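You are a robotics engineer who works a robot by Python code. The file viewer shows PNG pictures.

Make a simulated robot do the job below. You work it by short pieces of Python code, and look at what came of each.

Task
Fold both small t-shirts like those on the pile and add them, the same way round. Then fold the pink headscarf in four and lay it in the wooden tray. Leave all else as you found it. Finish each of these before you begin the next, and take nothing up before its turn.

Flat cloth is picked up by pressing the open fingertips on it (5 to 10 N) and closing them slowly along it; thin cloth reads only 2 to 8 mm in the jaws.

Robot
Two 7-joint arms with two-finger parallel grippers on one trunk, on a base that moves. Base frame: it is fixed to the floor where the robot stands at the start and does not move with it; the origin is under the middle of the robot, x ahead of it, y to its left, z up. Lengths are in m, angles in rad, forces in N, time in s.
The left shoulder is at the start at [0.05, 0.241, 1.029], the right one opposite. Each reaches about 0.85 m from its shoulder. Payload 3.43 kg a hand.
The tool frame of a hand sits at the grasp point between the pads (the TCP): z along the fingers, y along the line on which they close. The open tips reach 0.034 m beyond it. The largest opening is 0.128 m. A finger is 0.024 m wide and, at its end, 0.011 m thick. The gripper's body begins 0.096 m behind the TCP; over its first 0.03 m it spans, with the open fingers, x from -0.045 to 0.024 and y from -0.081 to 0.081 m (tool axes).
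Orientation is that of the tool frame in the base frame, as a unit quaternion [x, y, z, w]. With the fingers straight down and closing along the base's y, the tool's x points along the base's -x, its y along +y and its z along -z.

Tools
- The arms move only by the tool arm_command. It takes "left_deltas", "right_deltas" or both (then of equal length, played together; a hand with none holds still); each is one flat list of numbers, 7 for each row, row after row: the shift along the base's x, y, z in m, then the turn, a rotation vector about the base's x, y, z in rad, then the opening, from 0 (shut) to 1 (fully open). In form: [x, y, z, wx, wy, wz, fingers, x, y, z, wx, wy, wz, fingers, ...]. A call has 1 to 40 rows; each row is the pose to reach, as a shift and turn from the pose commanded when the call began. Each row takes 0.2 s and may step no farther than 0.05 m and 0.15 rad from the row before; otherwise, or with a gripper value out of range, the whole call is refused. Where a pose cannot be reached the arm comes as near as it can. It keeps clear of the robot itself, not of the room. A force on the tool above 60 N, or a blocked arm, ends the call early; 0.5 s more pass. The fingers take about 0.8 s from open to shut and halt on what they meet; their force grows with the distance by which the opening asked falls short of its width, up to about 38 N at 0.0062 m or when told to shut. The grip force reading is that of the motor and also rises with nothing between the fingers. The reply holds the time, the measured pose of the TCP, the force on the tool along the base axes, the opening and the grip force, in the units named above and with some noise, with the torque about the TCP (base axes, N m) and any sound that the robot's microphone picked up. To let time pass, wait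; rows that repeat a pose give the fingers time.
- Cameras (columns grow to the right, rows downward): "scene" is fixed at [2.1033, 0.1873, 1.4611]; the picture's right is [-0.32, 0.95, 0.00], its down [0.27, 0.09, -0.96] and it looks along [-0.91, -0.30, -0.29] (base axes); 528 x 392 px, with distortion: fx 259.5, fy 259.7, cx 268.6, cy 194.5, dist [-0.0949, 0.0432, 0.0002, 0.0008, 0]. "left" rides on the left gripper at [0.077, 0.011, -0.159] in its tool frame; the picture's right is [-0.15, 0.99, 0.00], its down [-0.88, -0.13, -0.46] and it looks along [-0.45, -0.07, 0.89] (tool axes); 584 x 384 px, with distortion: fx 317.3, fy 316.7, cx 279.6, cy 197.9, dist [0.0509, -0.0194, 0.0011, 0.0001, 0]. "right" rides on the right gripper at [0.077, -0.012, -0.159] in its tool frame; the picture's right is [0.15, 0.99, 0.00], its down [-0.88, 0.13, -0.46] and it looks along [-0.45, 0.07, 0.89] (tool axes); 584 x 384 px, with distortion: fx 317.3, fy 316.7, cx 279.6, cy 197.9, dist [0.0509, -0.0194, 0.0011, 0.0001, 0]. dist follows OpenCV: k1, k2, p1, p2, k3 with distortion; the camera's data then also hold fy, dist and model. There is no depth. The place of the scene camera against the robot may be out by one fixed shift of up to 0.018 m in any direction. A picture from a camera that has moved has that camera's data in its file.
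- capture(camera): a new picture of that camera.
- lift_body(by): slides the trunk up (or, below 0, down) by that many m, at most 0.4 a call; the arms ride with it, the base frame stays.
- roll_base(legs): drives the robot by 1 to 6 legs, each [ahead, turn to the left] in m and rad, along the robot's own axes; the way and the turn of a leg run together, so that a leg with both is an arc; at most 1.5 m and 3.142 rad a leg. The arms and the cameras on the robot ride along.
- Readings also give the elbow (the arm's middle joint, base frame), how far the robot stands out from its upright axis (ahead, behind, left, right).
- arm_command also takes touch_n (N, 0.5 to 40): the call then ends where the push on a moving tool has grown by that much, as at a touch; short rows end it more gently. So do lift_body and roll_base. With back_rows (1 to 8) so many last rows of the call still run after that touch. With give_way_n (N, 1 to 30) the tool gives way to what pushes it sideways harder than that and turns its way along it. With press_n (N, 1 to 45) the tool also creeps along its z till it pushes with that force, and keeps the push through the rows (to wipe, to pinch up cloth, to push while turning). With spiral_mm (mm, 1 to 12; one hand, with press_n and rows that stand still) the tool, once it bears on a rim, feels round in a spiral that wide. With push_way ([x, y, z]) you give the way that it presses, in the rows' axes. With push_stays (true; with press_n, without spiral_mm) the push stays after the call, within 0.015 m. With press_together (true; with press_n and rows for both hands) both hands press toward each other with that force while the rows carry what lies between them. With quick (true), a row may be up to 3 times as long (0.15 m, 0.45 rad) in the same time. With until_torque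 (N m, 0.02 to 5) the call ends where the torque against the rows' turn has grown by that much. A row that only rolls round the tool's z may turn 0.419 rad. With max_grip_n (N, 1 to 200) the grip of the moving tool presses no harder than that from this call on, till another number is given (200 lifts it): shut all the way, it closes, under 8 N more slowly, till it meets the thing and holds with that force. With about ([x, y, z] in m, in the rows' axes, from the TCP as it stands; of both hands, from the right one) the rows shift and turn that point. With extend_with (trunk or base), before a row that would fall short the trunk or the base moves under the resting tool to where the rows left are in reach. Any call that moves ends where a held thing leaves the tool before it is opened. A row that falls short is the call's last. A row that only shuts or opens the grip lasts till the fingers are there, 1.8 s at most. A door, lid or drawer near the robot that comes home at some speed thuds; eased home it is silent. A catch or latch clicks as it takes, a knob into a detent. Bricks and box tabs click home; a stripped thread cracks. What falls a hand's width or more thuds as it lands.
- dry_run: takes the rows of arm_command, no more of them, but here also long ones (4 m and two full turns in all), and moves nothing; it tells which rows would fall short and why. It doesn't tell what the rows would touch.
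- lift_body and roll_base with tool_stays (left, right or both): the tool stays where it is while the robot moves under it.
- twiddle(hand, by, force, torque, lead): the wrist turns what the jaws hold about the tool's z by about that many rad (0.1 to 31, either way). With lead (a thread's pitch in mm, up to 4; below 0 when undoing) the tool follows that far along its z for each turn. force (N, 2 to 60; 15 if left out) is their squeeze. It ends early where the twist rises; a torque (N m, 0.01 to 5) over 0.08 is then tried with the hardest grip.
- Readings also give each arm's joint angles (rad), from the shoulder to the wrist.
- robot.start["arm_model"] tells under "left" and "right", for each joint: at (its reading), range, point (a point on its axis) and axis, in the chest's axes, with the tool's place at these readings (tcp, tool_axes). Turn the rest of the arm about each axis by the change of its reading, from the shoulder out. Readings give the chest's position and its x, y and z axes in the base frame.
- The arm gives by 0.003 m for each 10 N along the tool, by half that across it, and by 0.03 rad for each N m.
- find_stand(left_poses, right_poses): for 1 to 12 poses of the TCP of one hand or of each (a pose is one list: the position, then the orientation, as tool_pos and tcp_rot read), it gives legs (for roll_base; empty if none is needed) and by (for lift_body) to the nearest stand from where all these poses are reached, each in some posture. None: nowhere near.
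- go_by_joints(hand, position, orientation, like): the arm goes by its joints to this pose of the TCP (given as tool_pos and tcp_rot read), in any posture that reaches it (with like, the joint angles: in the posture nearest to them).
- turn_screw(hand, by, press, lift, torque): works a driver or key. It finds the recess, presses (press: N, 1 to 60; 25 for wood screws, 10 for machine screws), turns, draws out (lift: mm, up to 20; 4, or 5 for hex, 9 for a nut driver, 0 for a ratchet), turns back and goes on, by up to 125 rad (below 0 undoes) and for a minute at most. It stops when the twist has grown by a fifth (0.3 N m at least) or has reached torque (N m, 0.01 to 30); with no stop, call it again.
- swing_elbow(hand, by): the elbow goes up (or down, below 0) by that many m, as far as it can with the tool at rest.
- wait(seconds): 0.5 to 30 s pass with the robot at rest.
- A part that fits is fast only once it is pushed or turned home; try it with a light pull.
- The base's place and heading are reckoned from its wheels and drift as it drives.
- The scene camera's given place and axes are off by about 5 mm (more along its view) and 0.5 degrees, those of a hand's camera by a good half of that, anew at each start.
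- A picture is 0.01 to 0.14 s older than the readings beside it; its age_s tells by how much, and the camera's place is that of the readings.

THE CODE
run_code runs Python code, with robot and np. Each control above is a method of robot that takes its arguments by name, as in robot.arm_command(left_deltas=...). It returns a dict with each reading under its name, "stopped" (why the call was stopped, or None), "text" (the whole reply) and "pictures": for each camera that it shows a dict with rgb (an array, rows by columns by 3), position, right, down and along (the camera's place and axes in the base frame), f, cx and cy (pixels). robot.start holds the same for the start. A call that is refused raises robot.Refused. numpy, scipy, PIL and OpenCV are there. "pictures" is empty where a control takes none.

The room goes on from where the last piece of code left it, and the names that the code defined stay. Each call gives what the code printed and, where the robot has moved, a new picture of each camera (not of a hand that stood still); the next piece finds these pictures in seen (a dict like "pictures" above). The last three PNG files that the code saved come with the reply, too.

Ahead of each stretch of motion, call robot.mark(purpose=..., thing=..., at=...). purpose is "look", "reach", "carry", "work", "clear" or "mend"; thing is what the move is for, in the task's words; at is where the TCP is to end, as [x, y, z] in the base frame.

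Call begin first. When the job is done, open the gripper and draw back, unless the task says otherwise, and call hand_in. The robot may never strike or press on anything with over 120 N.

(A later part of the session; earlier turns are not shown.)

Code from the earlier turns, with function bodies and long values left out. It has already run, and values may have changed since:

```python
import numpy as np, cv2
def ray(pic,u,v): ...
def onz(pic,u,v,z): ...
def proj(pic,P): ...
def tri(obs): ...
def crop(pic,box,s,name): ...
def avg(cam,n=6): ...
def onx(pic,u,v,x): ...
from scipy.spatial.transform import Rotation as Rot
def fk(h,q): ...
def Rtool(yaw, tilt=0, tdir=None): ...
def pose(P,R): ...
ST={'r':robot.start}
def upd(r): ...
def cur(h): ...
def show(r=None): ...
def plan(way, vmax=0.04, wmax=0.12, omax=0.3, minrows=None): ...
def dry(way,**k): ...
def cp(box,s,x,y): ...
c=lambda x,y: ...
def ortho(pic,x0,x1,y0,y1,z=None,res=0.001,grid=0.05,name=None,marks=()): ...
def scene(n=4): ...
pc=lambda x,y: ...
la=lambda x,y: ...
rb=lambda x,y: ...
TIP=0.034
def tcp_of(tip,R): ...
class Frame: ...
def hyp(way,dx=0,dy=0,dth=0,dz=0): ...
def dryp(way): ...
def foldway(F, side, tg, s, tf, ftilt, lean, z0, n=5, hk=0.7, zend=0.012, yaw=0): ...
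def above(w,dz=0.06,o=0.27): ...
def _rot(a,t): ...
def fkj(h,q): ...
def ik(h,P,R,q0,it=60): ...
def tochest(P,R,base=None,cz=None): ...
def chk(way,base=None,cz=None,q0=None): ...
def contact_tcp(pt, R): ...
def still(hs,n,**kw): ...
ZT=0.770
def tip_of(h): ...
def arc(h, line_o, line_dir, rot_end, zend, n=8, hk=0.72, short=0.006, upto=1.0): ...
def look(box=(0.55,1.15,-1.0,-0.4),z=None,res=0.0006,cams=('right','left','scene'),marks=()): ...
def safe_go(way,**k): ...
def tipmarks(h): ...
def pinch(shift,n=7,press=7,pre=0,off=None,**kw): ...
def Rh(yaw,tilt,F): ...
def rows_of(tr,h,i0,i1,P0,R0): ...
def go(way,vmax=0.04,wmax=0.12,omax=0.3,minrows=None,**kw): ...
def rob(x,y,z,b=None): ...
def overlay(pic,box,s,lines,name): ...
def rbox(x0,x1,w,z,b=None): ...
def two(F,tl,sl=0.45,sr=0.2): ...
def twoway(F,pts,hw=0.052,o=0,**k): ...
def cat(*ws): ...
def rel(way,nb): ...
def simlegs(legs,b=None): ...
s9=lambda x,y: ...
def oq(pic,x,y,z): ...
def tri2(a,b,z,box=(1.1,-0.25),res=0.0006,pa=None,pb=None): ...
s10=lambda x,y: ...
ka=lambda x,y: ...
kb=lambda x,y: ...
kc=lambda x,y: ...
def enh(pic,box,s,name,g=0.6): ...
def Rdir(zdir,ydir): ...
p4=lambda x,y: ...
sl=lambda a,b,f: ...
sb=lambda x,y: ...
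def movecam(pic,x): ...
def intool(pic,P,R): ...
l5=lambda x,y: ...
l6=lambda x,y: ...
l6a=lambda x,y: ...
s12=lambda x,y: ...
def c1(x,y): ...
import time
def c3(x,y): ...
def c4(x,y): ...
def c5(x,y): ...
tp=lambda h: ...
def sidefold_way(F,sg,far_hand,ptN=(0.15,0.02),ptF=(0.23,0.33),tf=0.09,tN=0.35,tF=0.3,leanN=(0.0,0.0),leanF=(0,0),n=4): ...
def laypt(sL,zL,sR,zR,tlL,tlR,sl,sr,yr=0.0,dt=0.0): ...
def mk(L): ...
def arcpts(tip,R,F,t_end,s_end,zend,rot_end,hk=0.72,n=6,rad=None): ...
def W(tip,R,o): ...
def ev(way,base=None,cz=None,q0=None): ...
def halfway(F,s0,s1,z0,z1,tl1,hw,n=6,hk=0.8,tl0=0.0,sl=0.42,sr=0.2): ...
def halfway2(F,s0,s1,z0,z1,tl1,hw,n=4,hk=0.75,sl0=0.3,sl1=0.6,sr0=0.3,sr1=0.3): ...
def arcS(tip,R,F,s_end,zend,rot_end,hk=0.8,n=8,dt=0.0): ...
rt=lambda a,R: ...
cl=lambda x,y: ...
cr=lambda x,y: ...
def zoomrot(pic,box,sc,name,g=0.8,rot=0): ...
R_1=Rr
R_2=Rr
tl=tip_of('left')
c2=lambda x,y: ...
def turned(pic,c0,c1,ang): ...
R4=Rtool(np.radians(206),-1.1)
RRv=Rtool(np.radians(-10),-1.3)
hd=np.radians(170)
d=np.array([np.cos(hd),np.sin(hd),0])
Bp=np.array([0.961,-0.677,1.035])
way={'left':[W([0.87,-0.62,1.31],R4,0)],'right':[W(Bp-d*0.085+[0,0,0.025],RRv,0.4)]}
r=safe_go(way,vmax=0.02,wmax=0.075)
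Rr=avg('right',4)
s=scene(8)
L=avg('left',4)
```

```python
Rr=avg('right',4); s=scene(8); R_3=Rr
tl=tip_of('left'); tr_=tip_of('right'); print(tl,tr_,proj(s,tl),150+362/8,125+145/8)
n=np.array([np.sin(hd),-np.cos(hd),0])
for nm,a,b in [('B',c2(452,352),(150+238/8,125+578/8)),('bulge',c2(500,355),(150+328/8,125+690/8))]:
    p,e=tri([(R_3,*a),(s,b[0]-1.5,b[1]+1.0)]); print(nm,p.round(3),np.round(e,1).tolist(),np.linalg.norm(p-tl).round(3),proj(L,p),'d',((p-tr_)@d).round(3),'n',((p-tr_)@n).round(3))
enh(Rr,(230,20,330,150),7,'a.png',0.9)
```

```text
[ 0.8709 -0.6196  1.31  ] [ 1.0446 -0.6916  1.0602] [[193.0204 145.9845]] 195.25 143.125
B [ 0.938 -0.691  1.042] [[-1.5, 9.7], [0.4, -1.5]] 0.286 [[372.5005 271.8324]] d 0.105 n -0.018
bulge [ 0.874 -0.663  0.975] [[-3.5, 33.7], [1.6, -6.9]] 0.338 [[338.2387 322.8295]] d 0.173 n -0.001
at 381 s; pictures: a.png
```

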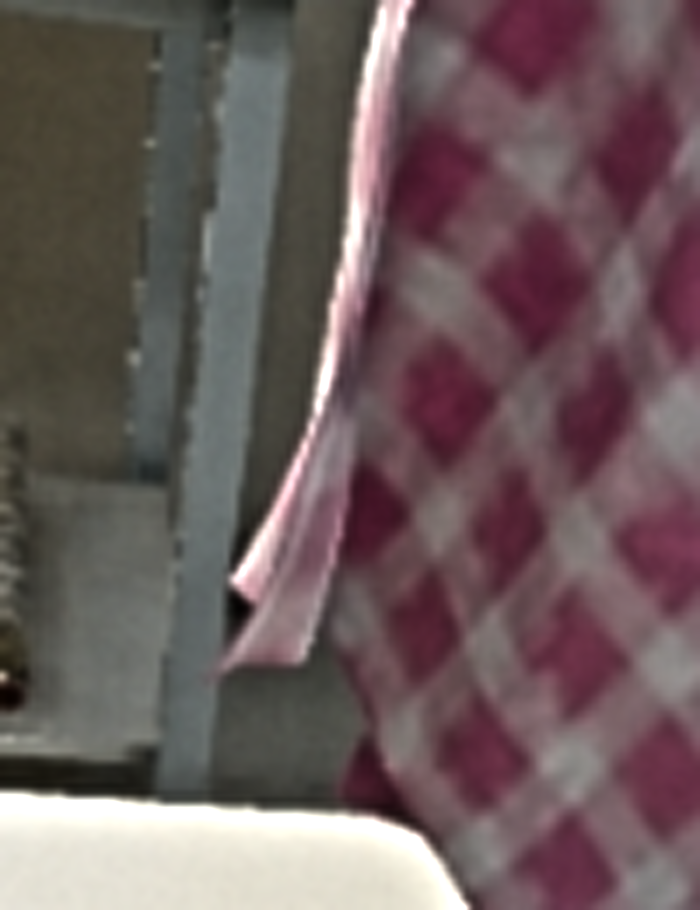

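```python
p,e=tri([(R_3,260.7,116.9),(s,150+238/8-1.5,125+578/8+1.0)]); print(p,e,(p-tr_)@d,(p-tr_)@n)
RR=cur('right')[1]
tg=tr_+d*0.131+n*(-0.014); tg[2]=1.037
mid=tr_+d*0.07+n*(-0.014); mid[2]=1.043
robot.mark(purpose='reach',thing='pink headscarf corner',at=[float(x) for x in tcp_of(tg,RR)])
r=safe_go({'right':[W(mid,RR,0.33),W(tg,RR,0.31)]},vmax=[0.03,0.018]); show(r)
Rr=avg('right',3); s=scene(6); L=avg('left',3)
enh(Rr,(170,20,410,260),4,'a.png',0.9); enh(s,(150,125,240,245),8,'c.png',0.8); enh(L,(280,150,450,300),5,'b.png',0.9)
```

```text
[ 0.9399 -0.692   1.0361] [array([-0.5,  2.8]), array([ 0.2, -0.5])] 0.10305220807590565 -0.018585640424354
6 rows: every row is in reach
t 382.4 stopped None base [0.9481, -1.1626, 1.543] chest z 1.1798
  left [0.844, -0.633, 1.3258] F [2.3, -0.1, 0.2] open 0.0018 grip 21.6 elb [0.499, -0.892, 1.238] q [1.787, 0.824, -1.025, 1.546, -1.152, 1.204, -0.216]
  right [0.945, -0.689, 1.0456] F [-1.5, -0.5, -2.2] open 0.0385 grip 0.2 elb [1.408, -0.898, 1.178] q [1.587, 0.806, -1.82, 1.85, -0.211, 0.354, -1.506]
at 383 s; pictures: scene, right, a.png, c.png, b.png
```

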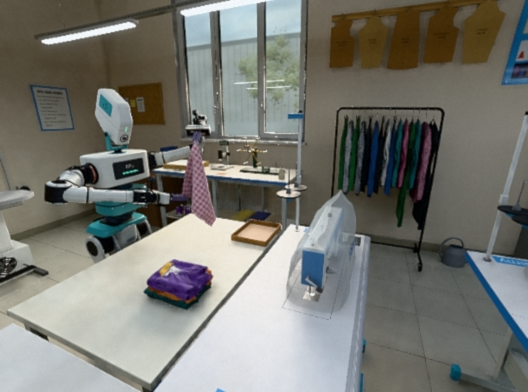

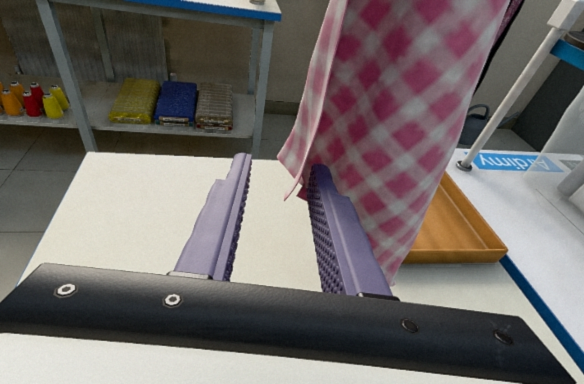

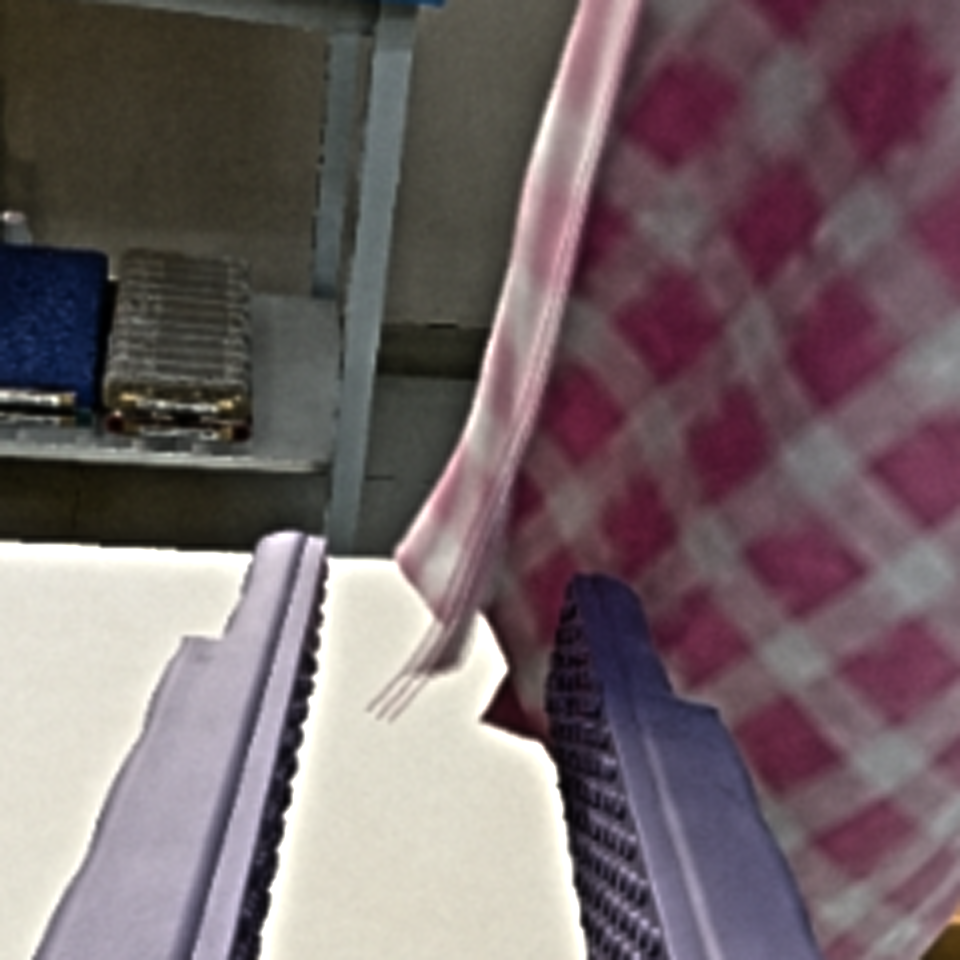

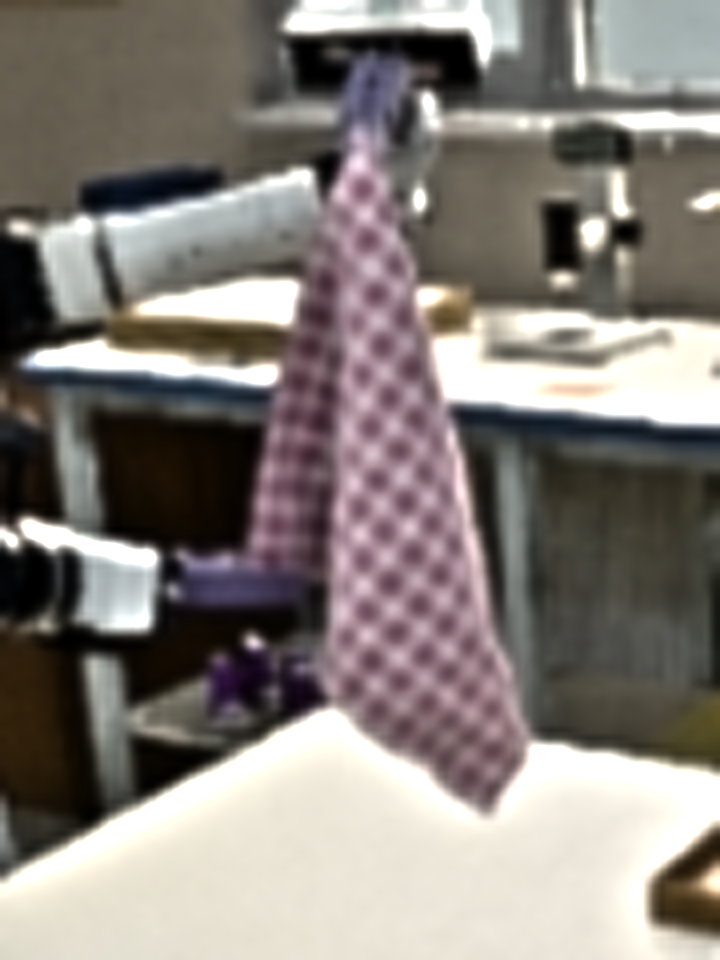

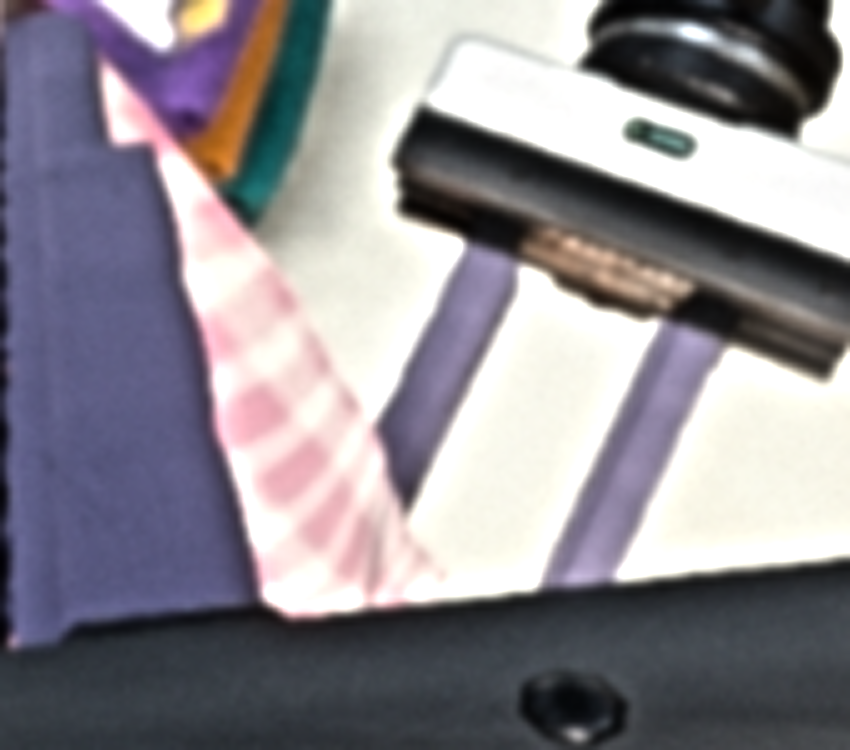

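```python
P,RR=cur('right')
r=go({'right':[(P+[0,0,0.004],RR,0.0),(P+[0,0,0.004],RR,0.0)]},omax=0.08,minrows=[4,3]); show(r)
Rr=avg('right',3); enh(Rr,(170,20,410,260),4,'a.png',0.9)
print(np.linalg.norm(tip_of('left')-tip_of('right')))
```

```text
t 396.0 stopped None base [0.9481, -1.1626, 1.543] chest z 1.1798
  left [0.8439, -0.633, 1.3257] F [2.3, -0.2, 0.3] open 0.0018 grip 22.2 elb [0.499, -0.892, 1.238] q [1.787, 0.824, -1.025, 1.546, -1.152, 1.204, -0.216]
  right [0.9451, -0.6889, 1.0492] F [-2.3, -0.5, -2.5] open 0.0021 grip 3.5 elb [1.408, -0.898, 1.181] q [1.597, 0.808, -1.822, 1.852, -0.211, 0.356, -1.497]
0.28049766687511885
at 396 s; pictures: scene, right, a.png
```

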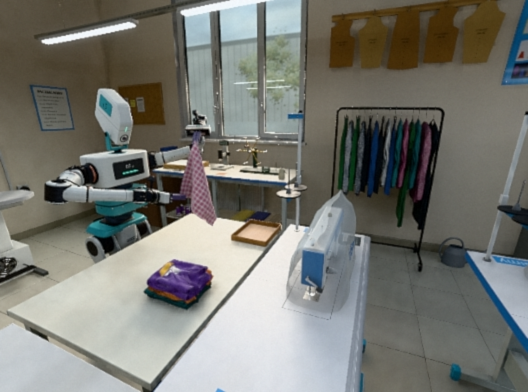

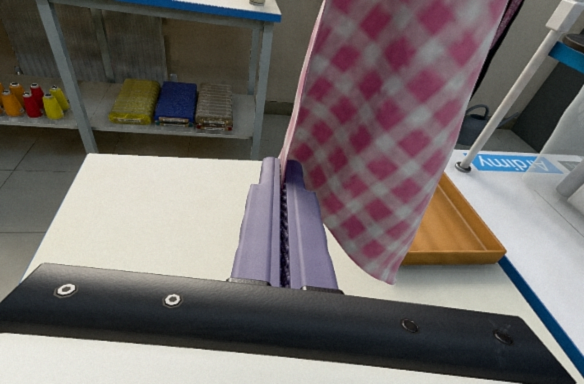

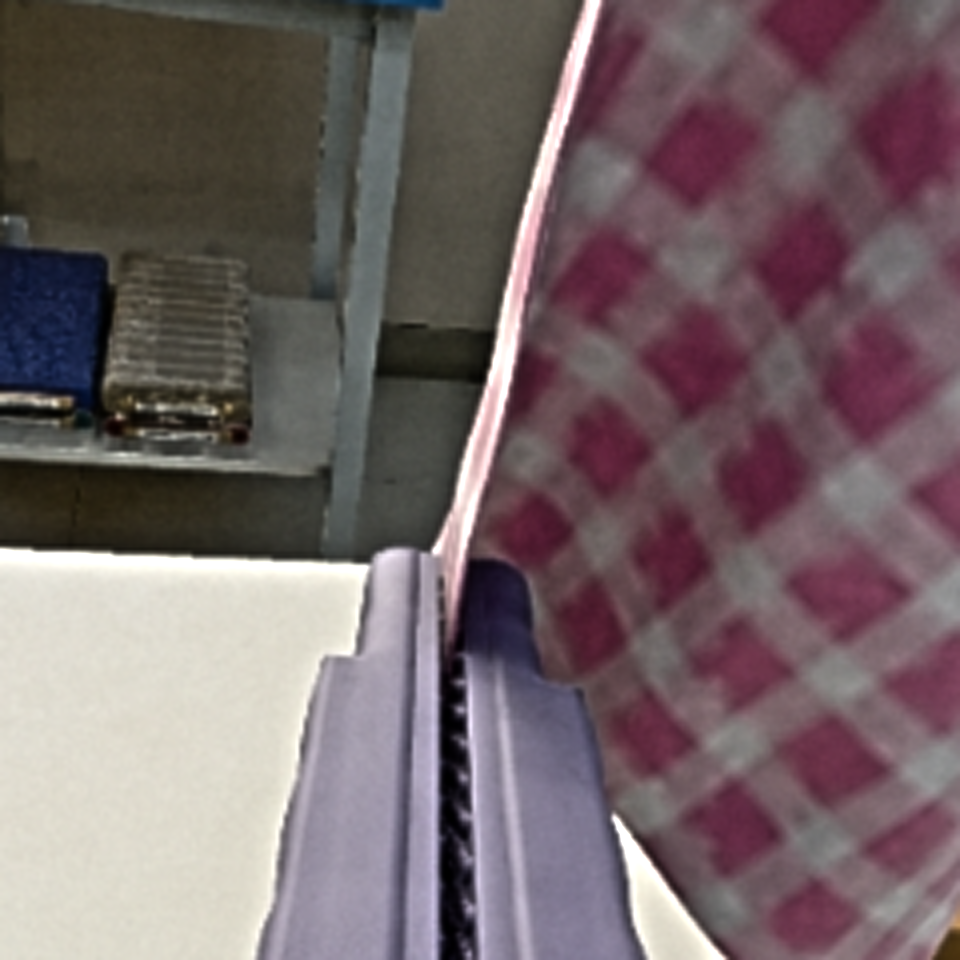

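```python
FC=Frame([0.95,-0.92],np.radians(88.5))
def sp(s_,z_,hw,tl,sl,sr,dz=0.0,dt=0.0):
    RL,RR=two(FC,tl,sl=sl,sr=sr)
    return W(FC.P(-hw+dt,s_,z_),RL,0),W(FC.P(hw+dt,s_,z_+dz),RR,0)
e1=sp(0.33,1.16,0.137,0.3,0.65,0.45)
RLm=Rtool(np.radians(192),-0.9); RRm=Rtool(np.radians(-6),-0.9)
way={'left':[W([0.835,-0.61,1.26],RLm,0),e1[0]],'right':[W([1.02,-0.645,1.08],RRm,0),e1[1]]}
tr=plan(way,vmax=0.02)
tp=lambda h:tr[h][0]+TIP*tr[h][1].apply([0,0,1])
print(np.linalg.norm(tp('left')-tp('right'),axis=1).round(3))
_=chk(way)
robot.mark(purpose='work',thing='pink headscarf',at=[float(x) for x in e1[1][0]])
r=safe_go(way,vmax=0.02); show(r)
time.sleep(1.0)
s=scene(8); enh(s,(160,140,260,270),7,'c.png',0.8)
```

```text
[0.277 0.273 0.269 0.266 0.263 0.261 0.259 0.257 0.257 0.259 0.265 0.274]
0  l e=0.000 mg=0.47(j6) q=[ 1.8  0.7 -1.   1.2 -1.   1.5 -0.6] r e=0.000 mg=0.42(j3) q=[ 2.1  0.7 -2.2  1.6 -0.3  0.9 -1.2] d=0.300
1  l e=0.000 mg=0.52(j6) q=[ 1.7  0.8 -1.1  1.4 -1.2  1.5 -1. ] r e=0.000 mg=0.35(j3) q=[ 2.4  0.6 -2.2  1.4 -0.7  1.1 -1.1] d=0.309
12 rows: every row is in reach
t 398.9 stopped None base [0.9481, -1.1626, 1.543] chest z 1.1802
  left [0.8, -0.5939, 1.1855] F [1.1, -0.3, 0.4] open 0.0018 grip 21.2 elb [0.522, -0.867, 1.214] q [1.672, 0.731, -1.107, 1.326, -1.244, 1.503, -0.986]
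  right [1.1108, -0.6027, 1.1901] F [-2.9, -0.9, -3.4] open 0.0021 grip 3.5 elb [1.357, -0.93, 1.362] q [2.365, 0.593, -2.173, 1.349, -0.691, 1.15, -1.108]
at 400 s; pictures: scene, right, left, c.png
```

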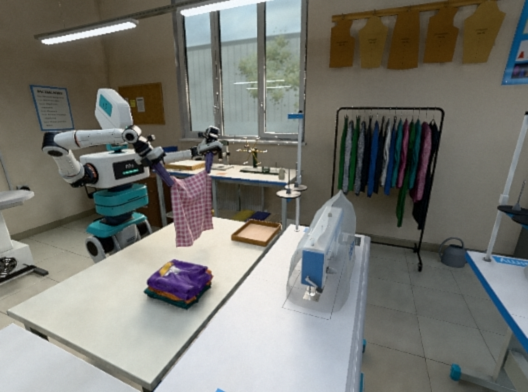

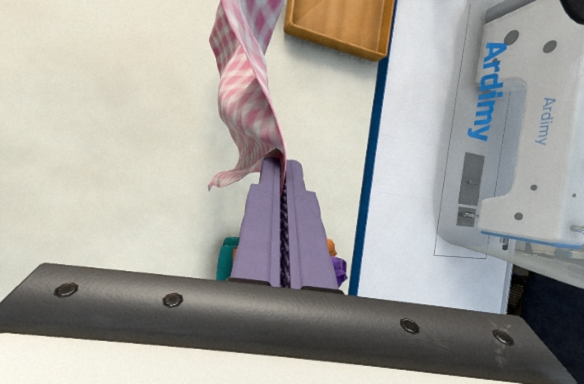

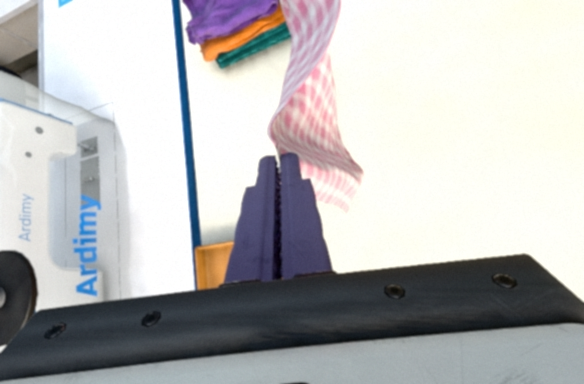

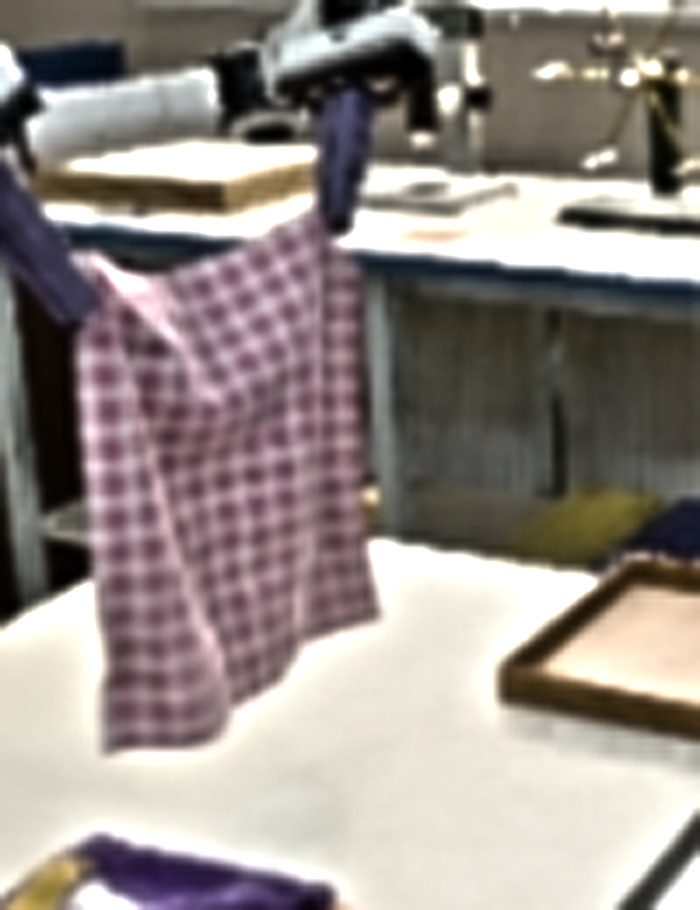

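```python
Rr=avg('right',4); L=avg('left',4); s=scene(6)
enh(Rr,(170,0,350,220),4.3,'a.png',0.9); enh(L,(230,0,410,240),4,'b.png',0.9)
print(tip_of('left'),tip_of('right'))
print('BR',tri([(Rr,208.5,188),(s,175-1.5,247.1+1)]))
print('BL',tri([(L,348,211),(s,160+380/7-1.5,140+617/7+1)]))
```

```text
[ 0.8208 -0.5866  1.1596] [ 1.0961 -0.5933  1.1609]
BR (array([ 1.1227, -0.5957,  0.843 ]), [array([-2.8,  2.2]), array([ 1.1, -0.3])])
BL (array([ 0.8236, -0.5691,  0.8201]), [array([-2.6,  2.5]), array([-1. ,  0.2])])
at 403 s; pictures: a.png, b.png
```

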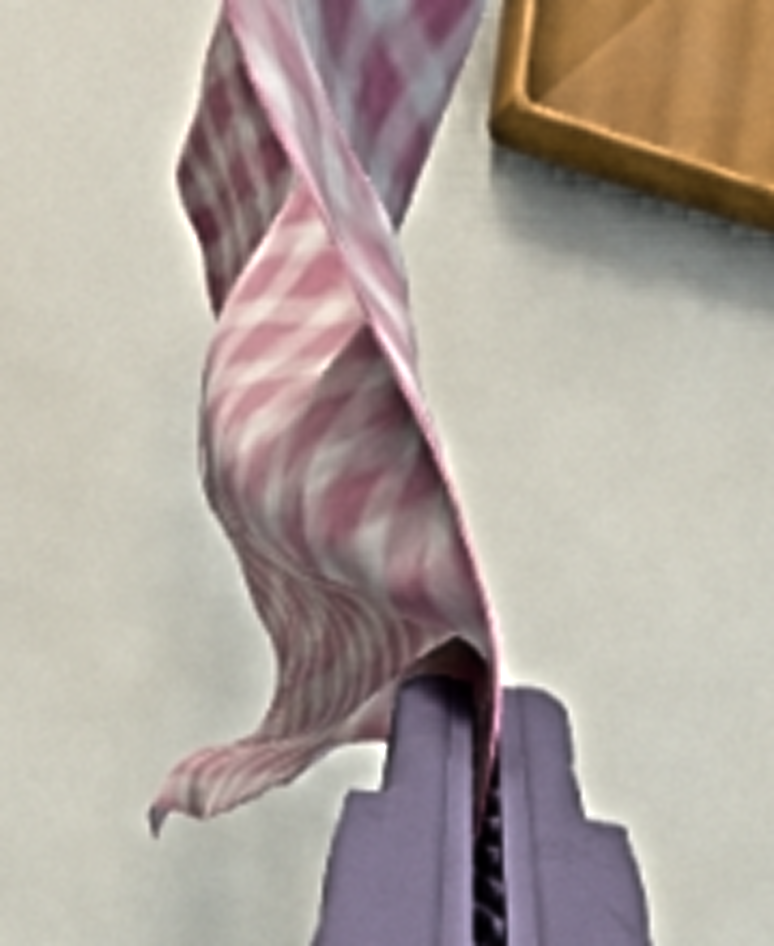

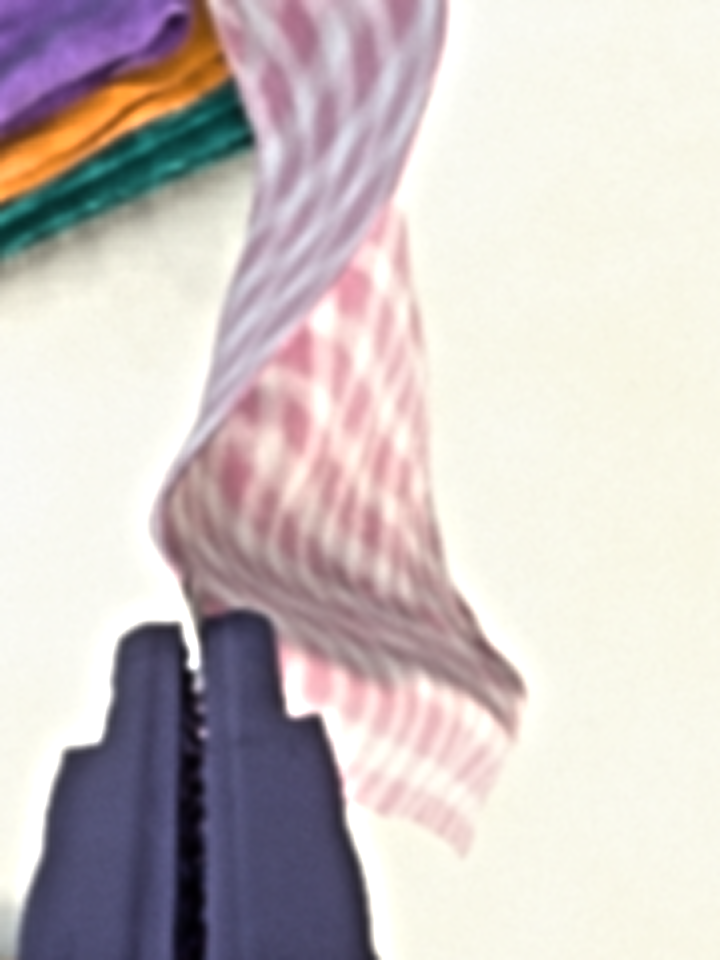

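```python
FC=Frame([0.955,-0.92],np.radians(88.5))
pts=[sp(0.40,1.135,0.149,0.42,0.65,0.4,0.004),sp(0.40,1.095,0.151,0.42,0.62,0.38,0.004),sp(0.33,1.02,0.152,0.4,0.6,0.35,0.002),sp(0.22,0.93,0.152,0.35,0.58,0.33),sp(0.12,0.885,0.152,0.3,0.58,0.3),sp(0.07,0.875,0.152,0.25,0.58,0.3)]
way=mk(pts)
_=chk(way)
robot.mark(purpose='work',thing='pink headscarf',at=[float(x) for x in way['right'][-1][0]])
r=safe_go(way,vmax=[0.02,0.018,0.024,0.024,0.024,0.02]); show(r)
pics=look((0.7,1.22,-0.95,-0.45),z=0.772,res=0.0006)
```

```text
0  l e=0.000 mg=0.62(j6) q=[ 1.6  0.7 -1.1  1.2 -1.3  1.4 -1.2] r e=0.000 mg=0.38(j3) q=[ 2.3  0.5 -2.2  1.2 -0.8  1.1 -1.2] d=0.332
1  l e=0.000 mg=0.69(j6) q=[ 1.6  0.7 -1.1  1.2 -1.4  1.3 -1.2] r e=0.000 mg=0.35(j3) q=[ 2.2  0.5 -2.2  1.3 -0.8  1.  -1.2] d=0.334
2  l e=0.000 mg=0.84(j6) q=[ 1.4  0.9 -1.2  1.7 -1.4  1.2 -1. ] r e=0.000 mg=0.35(j3) q=[ 2.2  0.7 -2.2  1.7 -1.1  0.8 -0.9] d=0.335
3  l e=0.000 mg=0.43(j4) q=[ 1.2  1.2 -1.2  2.1 -1.6  1.  -0.8] r e=0.000 mg=0.35(j3) q=[ 2.1  0.9 -2.2  2.1 -1.6  0.8 -0.4] d=0.334
4  l e=0.000 mg=0.14(j4) q=[ 1.   1.4 -1.3  2.4 -1.7  0.8 -0.7] r e=0.000 mg=0.05(j4) q=[ 2.   1.1 -2.2  2.5 -2.   0.9 -0.1] d=0.333
5  l e=0.000 mg=0.02(j4) q=[ 1.   1.5 -1.4  2.5 -1.8  0.8 -0.6] r e=0.053 mg=0.00(j4) q=[ 1.9  1.1 -2.2  2.5 -2.   0.9 -0.1] d=0.333
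24 rows: right hand would fall short: row 23, 24 (row 23: joint 4 at its end (1 is at the shoulder); short by 0.006 m and 0.0 rad; the last pose is in reach with the trunk moved by 0.05 m; with extend_with the robot looks for a place from which the rows are in reach)
NOT RUN
t 398.9 stopped None base [0.9481, -1.1626, 1.543] chest z 1.1802
  left [0.8, -0.5939, 1.1855] F [1.1, -0.3, 0.4] open 0.0018 grip 21.2 elb [0.522, -0.867, 1.214] q [1.672, 0.731, -1.107, 1.326, -1.244, 1.503, -0.986]
  right [1.1108, -0.6027, 1.1901] F [-2.9, -0.9, -3.4] open 0.0021 grip 3.5 elb [1.357, -0.93, 1.362] q [2.365, 0.593, -2.173, 1.349, -0.691, 1.15, -1.108]
at 403 s; pictures: scene, a.png, b.png, c.png
```

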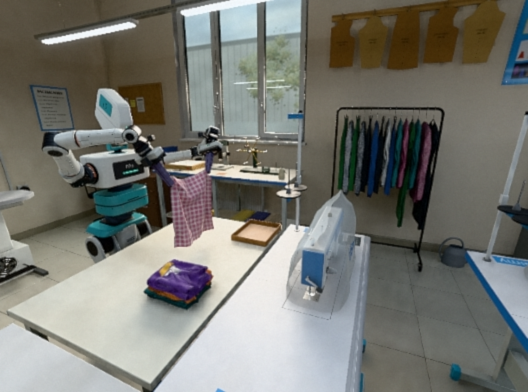

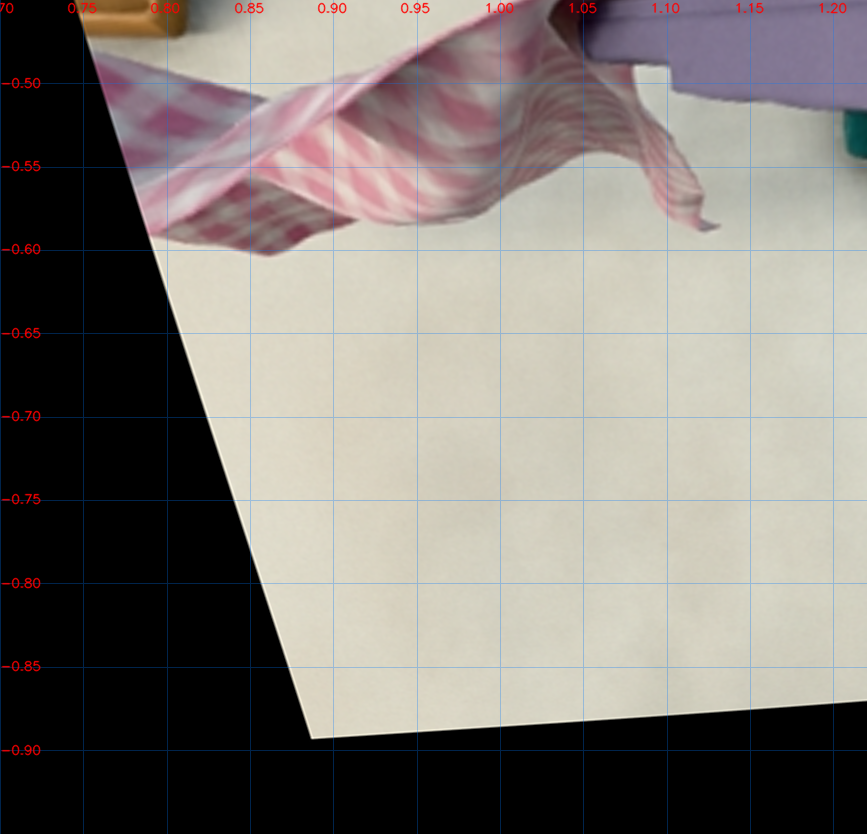

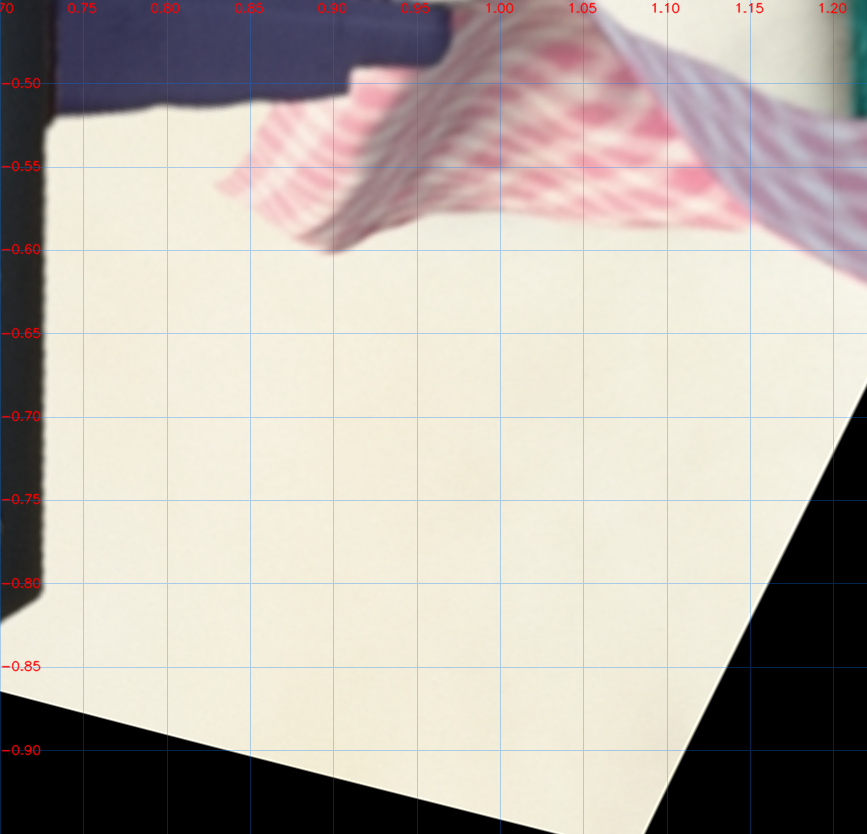

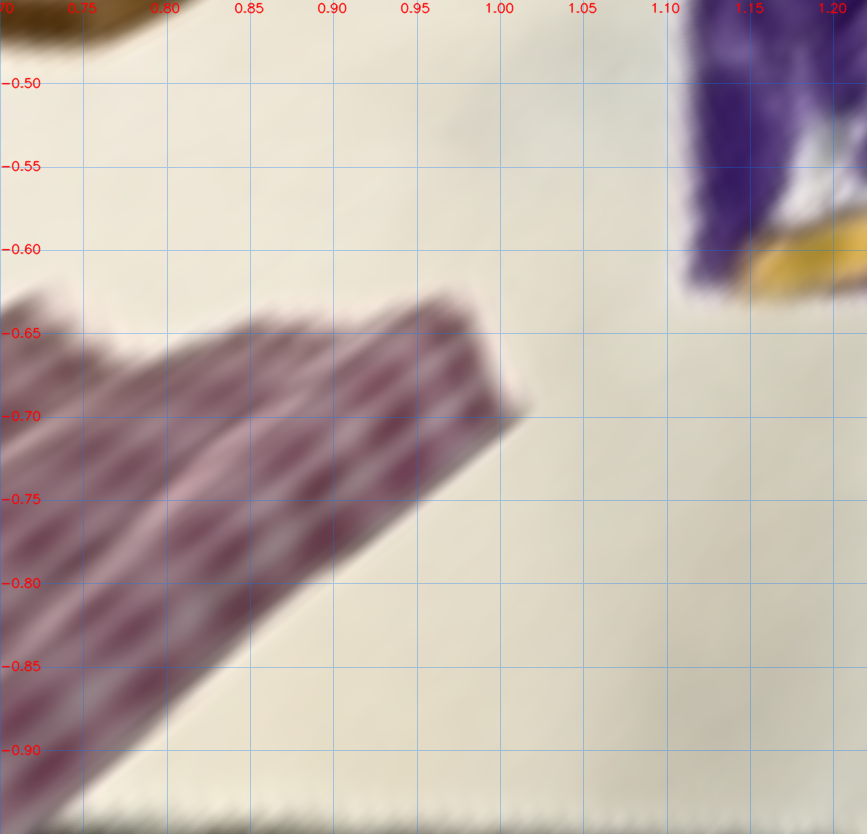

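```python
pts=[sp(0.40,1.135,0.149,0.42,0.65,0.4,0.004),sp(0.40,1.095,0.151,0.42,0.62,0.38,0.004),sp(0.33,1.02,0.152,0.36,0.6,0.35,0.002),sp(0.22,0.93,0.152,0.22,0.58,0.33),sp(0.12,0.88,0.152,0.1,0.58,0.3),sp(0.075,0.868,0.152,0.03,0.58,0.3)]
way=mk(pts)
robot.mark(purpose='work',thing='pink headscarf',at=[float(x) for x in way['right'][-1][0]])
r=safe_go(way,vmax=[0.02,0.018,0.024,0.024,0.024,0.02]); show(ST['r'])
pics=look((0.7,1.22,-0.95,-0.45),z=0.772,res=0.0006)
```

```text
23 rows: every row is in reach
t 407.8 stopped None base [0.9481, -1.1626, 1.543] chest z 1.1795
  left [0.7864, -0.8412, 0.8964] F [1.4, 1.8, 0.3] open 0.0018 grip 21.9 elb [0.417, -1.02, 1.136] q [1.052, 1.319, -1.344, 2.297, -1.494, 0.97, -0.74]
  right [1.1186, -0.8508, 0.8997] F [-1.2, -1.0, -1.9] open 0.0021 grip 3.6 elb [1.454, -0.959, 1.224] q [1.892, 1.033, -2.152, 2.367, -1.616, 0.946, -0.288]
at 408 s; pictures: scene, right, left, a.png, b.png, c.png
```

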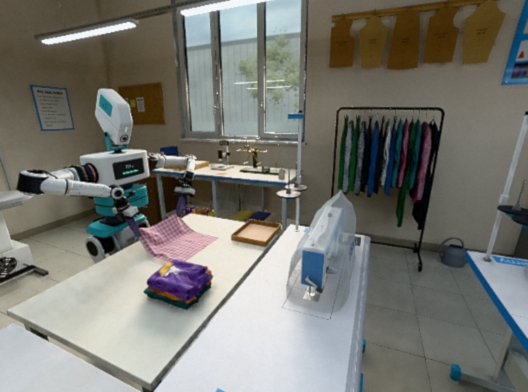

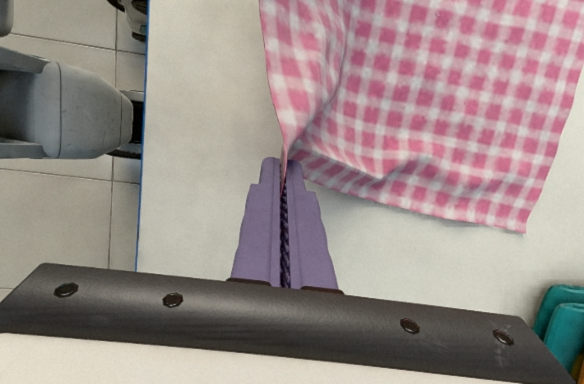

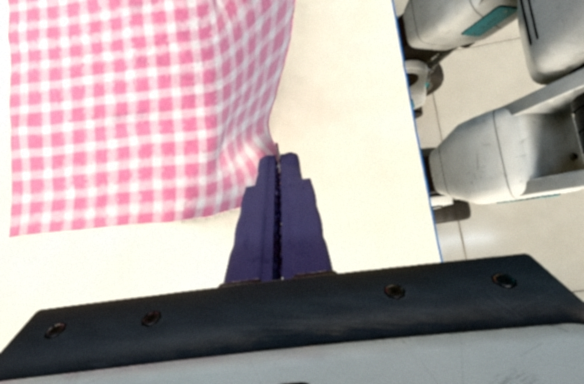

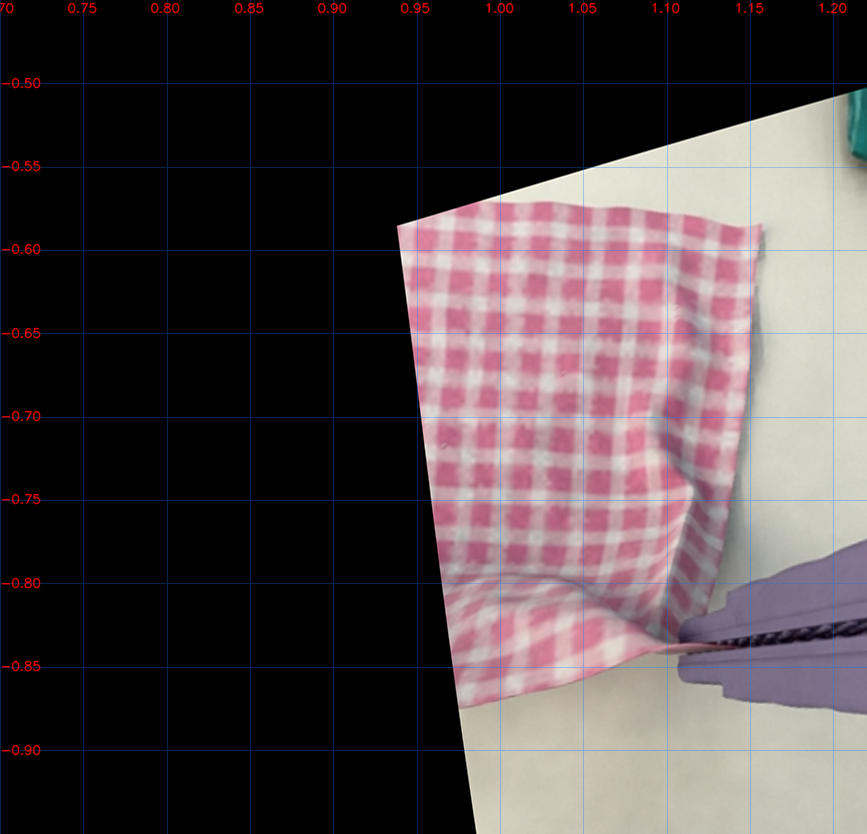

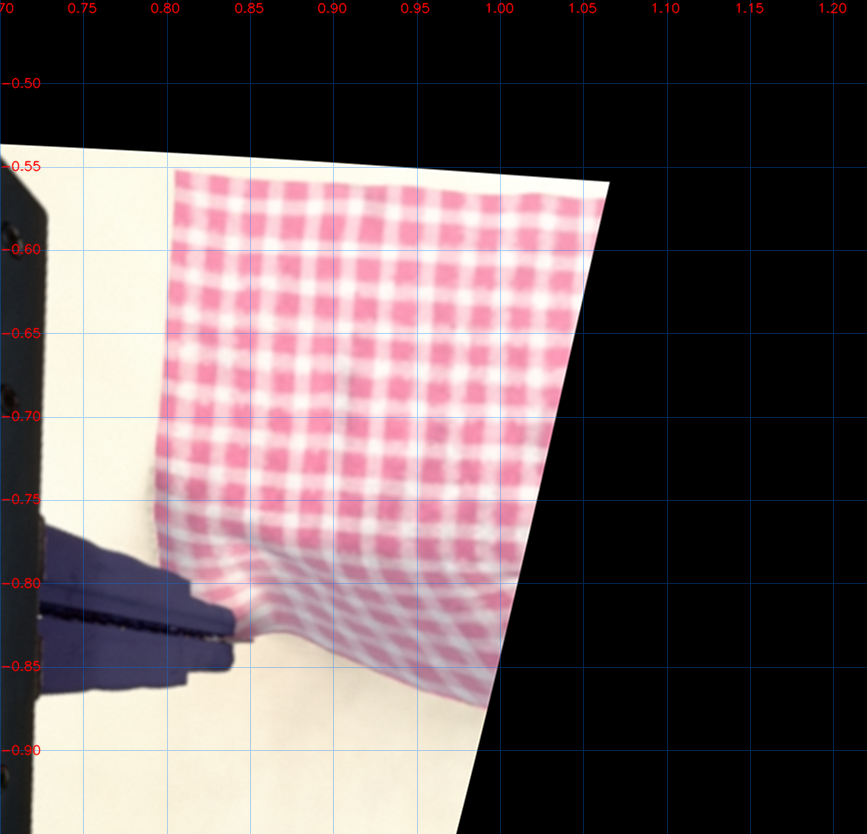

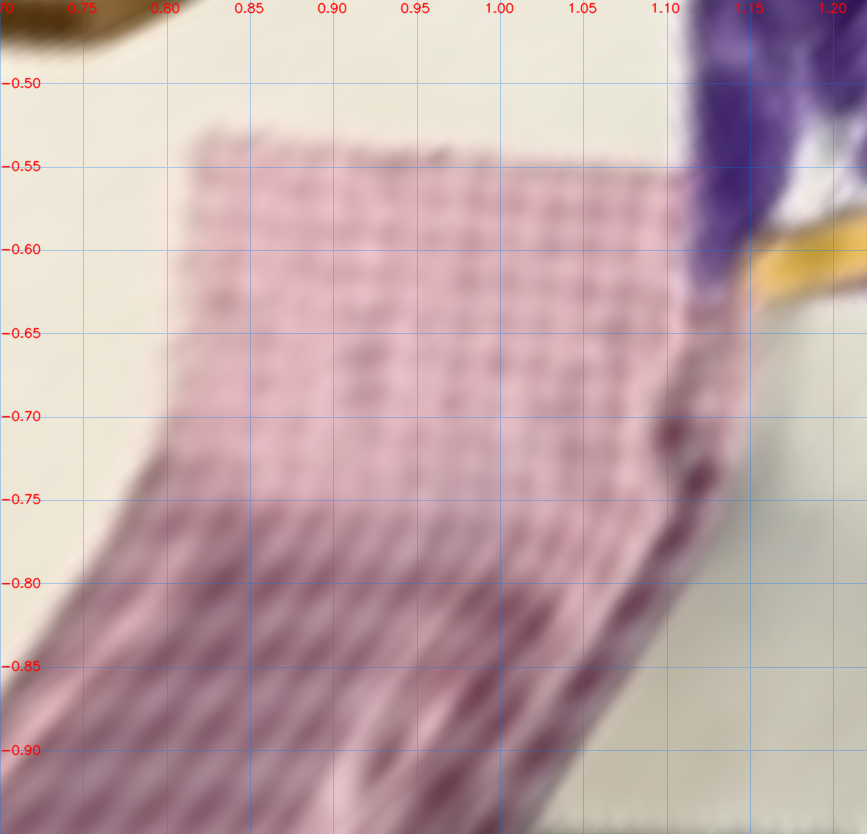

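```python
FF=Frame([0.9815,-0.568],np.radians(85.3))
print(FF.inv(tip_of('left')),FF.inv(tip_of('right')))
def fp(s_,z_,tL_,tR_,tl,sl,sr,ds=0.0):
    RL,RR=two(FF,tl,sl=sl,sr=sr)
    return W(FF.P(tL_,s_,z_),RL,0),W(FF.P(tR_,s_+ds,z_),RR,0)
pts=[fp(-0.235,ZT+0.113,-0.154,0.158,0.05,0.52,0.25,0.008),fp(-0.175,ZT+0.124,-0.154,0.166,0.05,0.46,0.2,0.003),fp(-0.113,ZT+0.112,-0.154,0.171,0.03,0.42,0.17,0.003),fp(-0.07,ZT+0.08,-0.154,0.172,0.0,0.42,0.17,0.003)]
way=mk(pts); _=chk(way)
robot.mark(purpose='work',thing='pink headscarf',at=[float(x) for x in way['right'][-1][0]])
r=safe_go(way,vmax=0.02); show(ST['r'])
pics=look((0.7,1.22,-0.85,-0.45),z=0.772,res=0.0006,cams=('right','left'))
s=scene(8); enh(s,(125,190,245,280),8,'c.png',0.8)
```

```text
[-0.1536 -0.2865] [ 0.1497 -0.2702]
0  l e=0.000 mg=0.36(j4) q=[ 1.1  1.2 -1.3  2.2 -1.5  1.1 -0.7] r e=0.000 mg=0.25(j4) q=[ 1.9  1.  -2.1  2.3 -1.5  1.  -0.3] d=0.337
1  l e=0.000 mg=0.57(j4) q=[ 1.2  1.  -1.3  1.9 -1.5  1.2 -0.8] r e=0.000 mg=0.46(j4) q=[ 1.9  0.9 -2.1  2.1 -1.4  1.1 -0.4] d=0.342
2  l e=0.000 mg=0.69(j6) q=[ 1.3  0.8 -1.3  1.7 -1.5  1.3 -0.9] r e=0.000 mg=0.49(j3) q=[ 1.9  0.8 -2.1  1.8 -1.3  1.1 -0.6] d=0.345
3  l e=0.000 mg=0.68(j6) q=[ 1.3  0.7 -1.3  1.4 -1.5  1.3 -1. ] r e=0.000 mg=0.51(j3) q=[ 1.8  0.7 -2.1  1.5 -1.3  1.1 -0.8] d=0.346
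12 rows: every row is in reach
t 411.1 stopped None base [0.9481, -1.1626, 1.543] chest z 1.1793
  left [0.8087, -0.624, 0.8812] F [1.0, 1.5, 0.0] open 0.0018 grip 21.1 elb [0.54, -0.863, 1.106] q [1.264, 0.665, -1.339, 1.344, -1.456, 1.323, -1.026]
  right [1.1528, -0.6489, 0.8833] F [-2.4, -0.8, -2.9] open 0.0021 grip 3.6 elb [1.373, -0.871, 1.217] q [1.752, 0.654, -2.053, 1.499, -1.262, 1.093, -0.791]
at 411 s; pictures: scene, right, left, a.png, b.png, c.png
```

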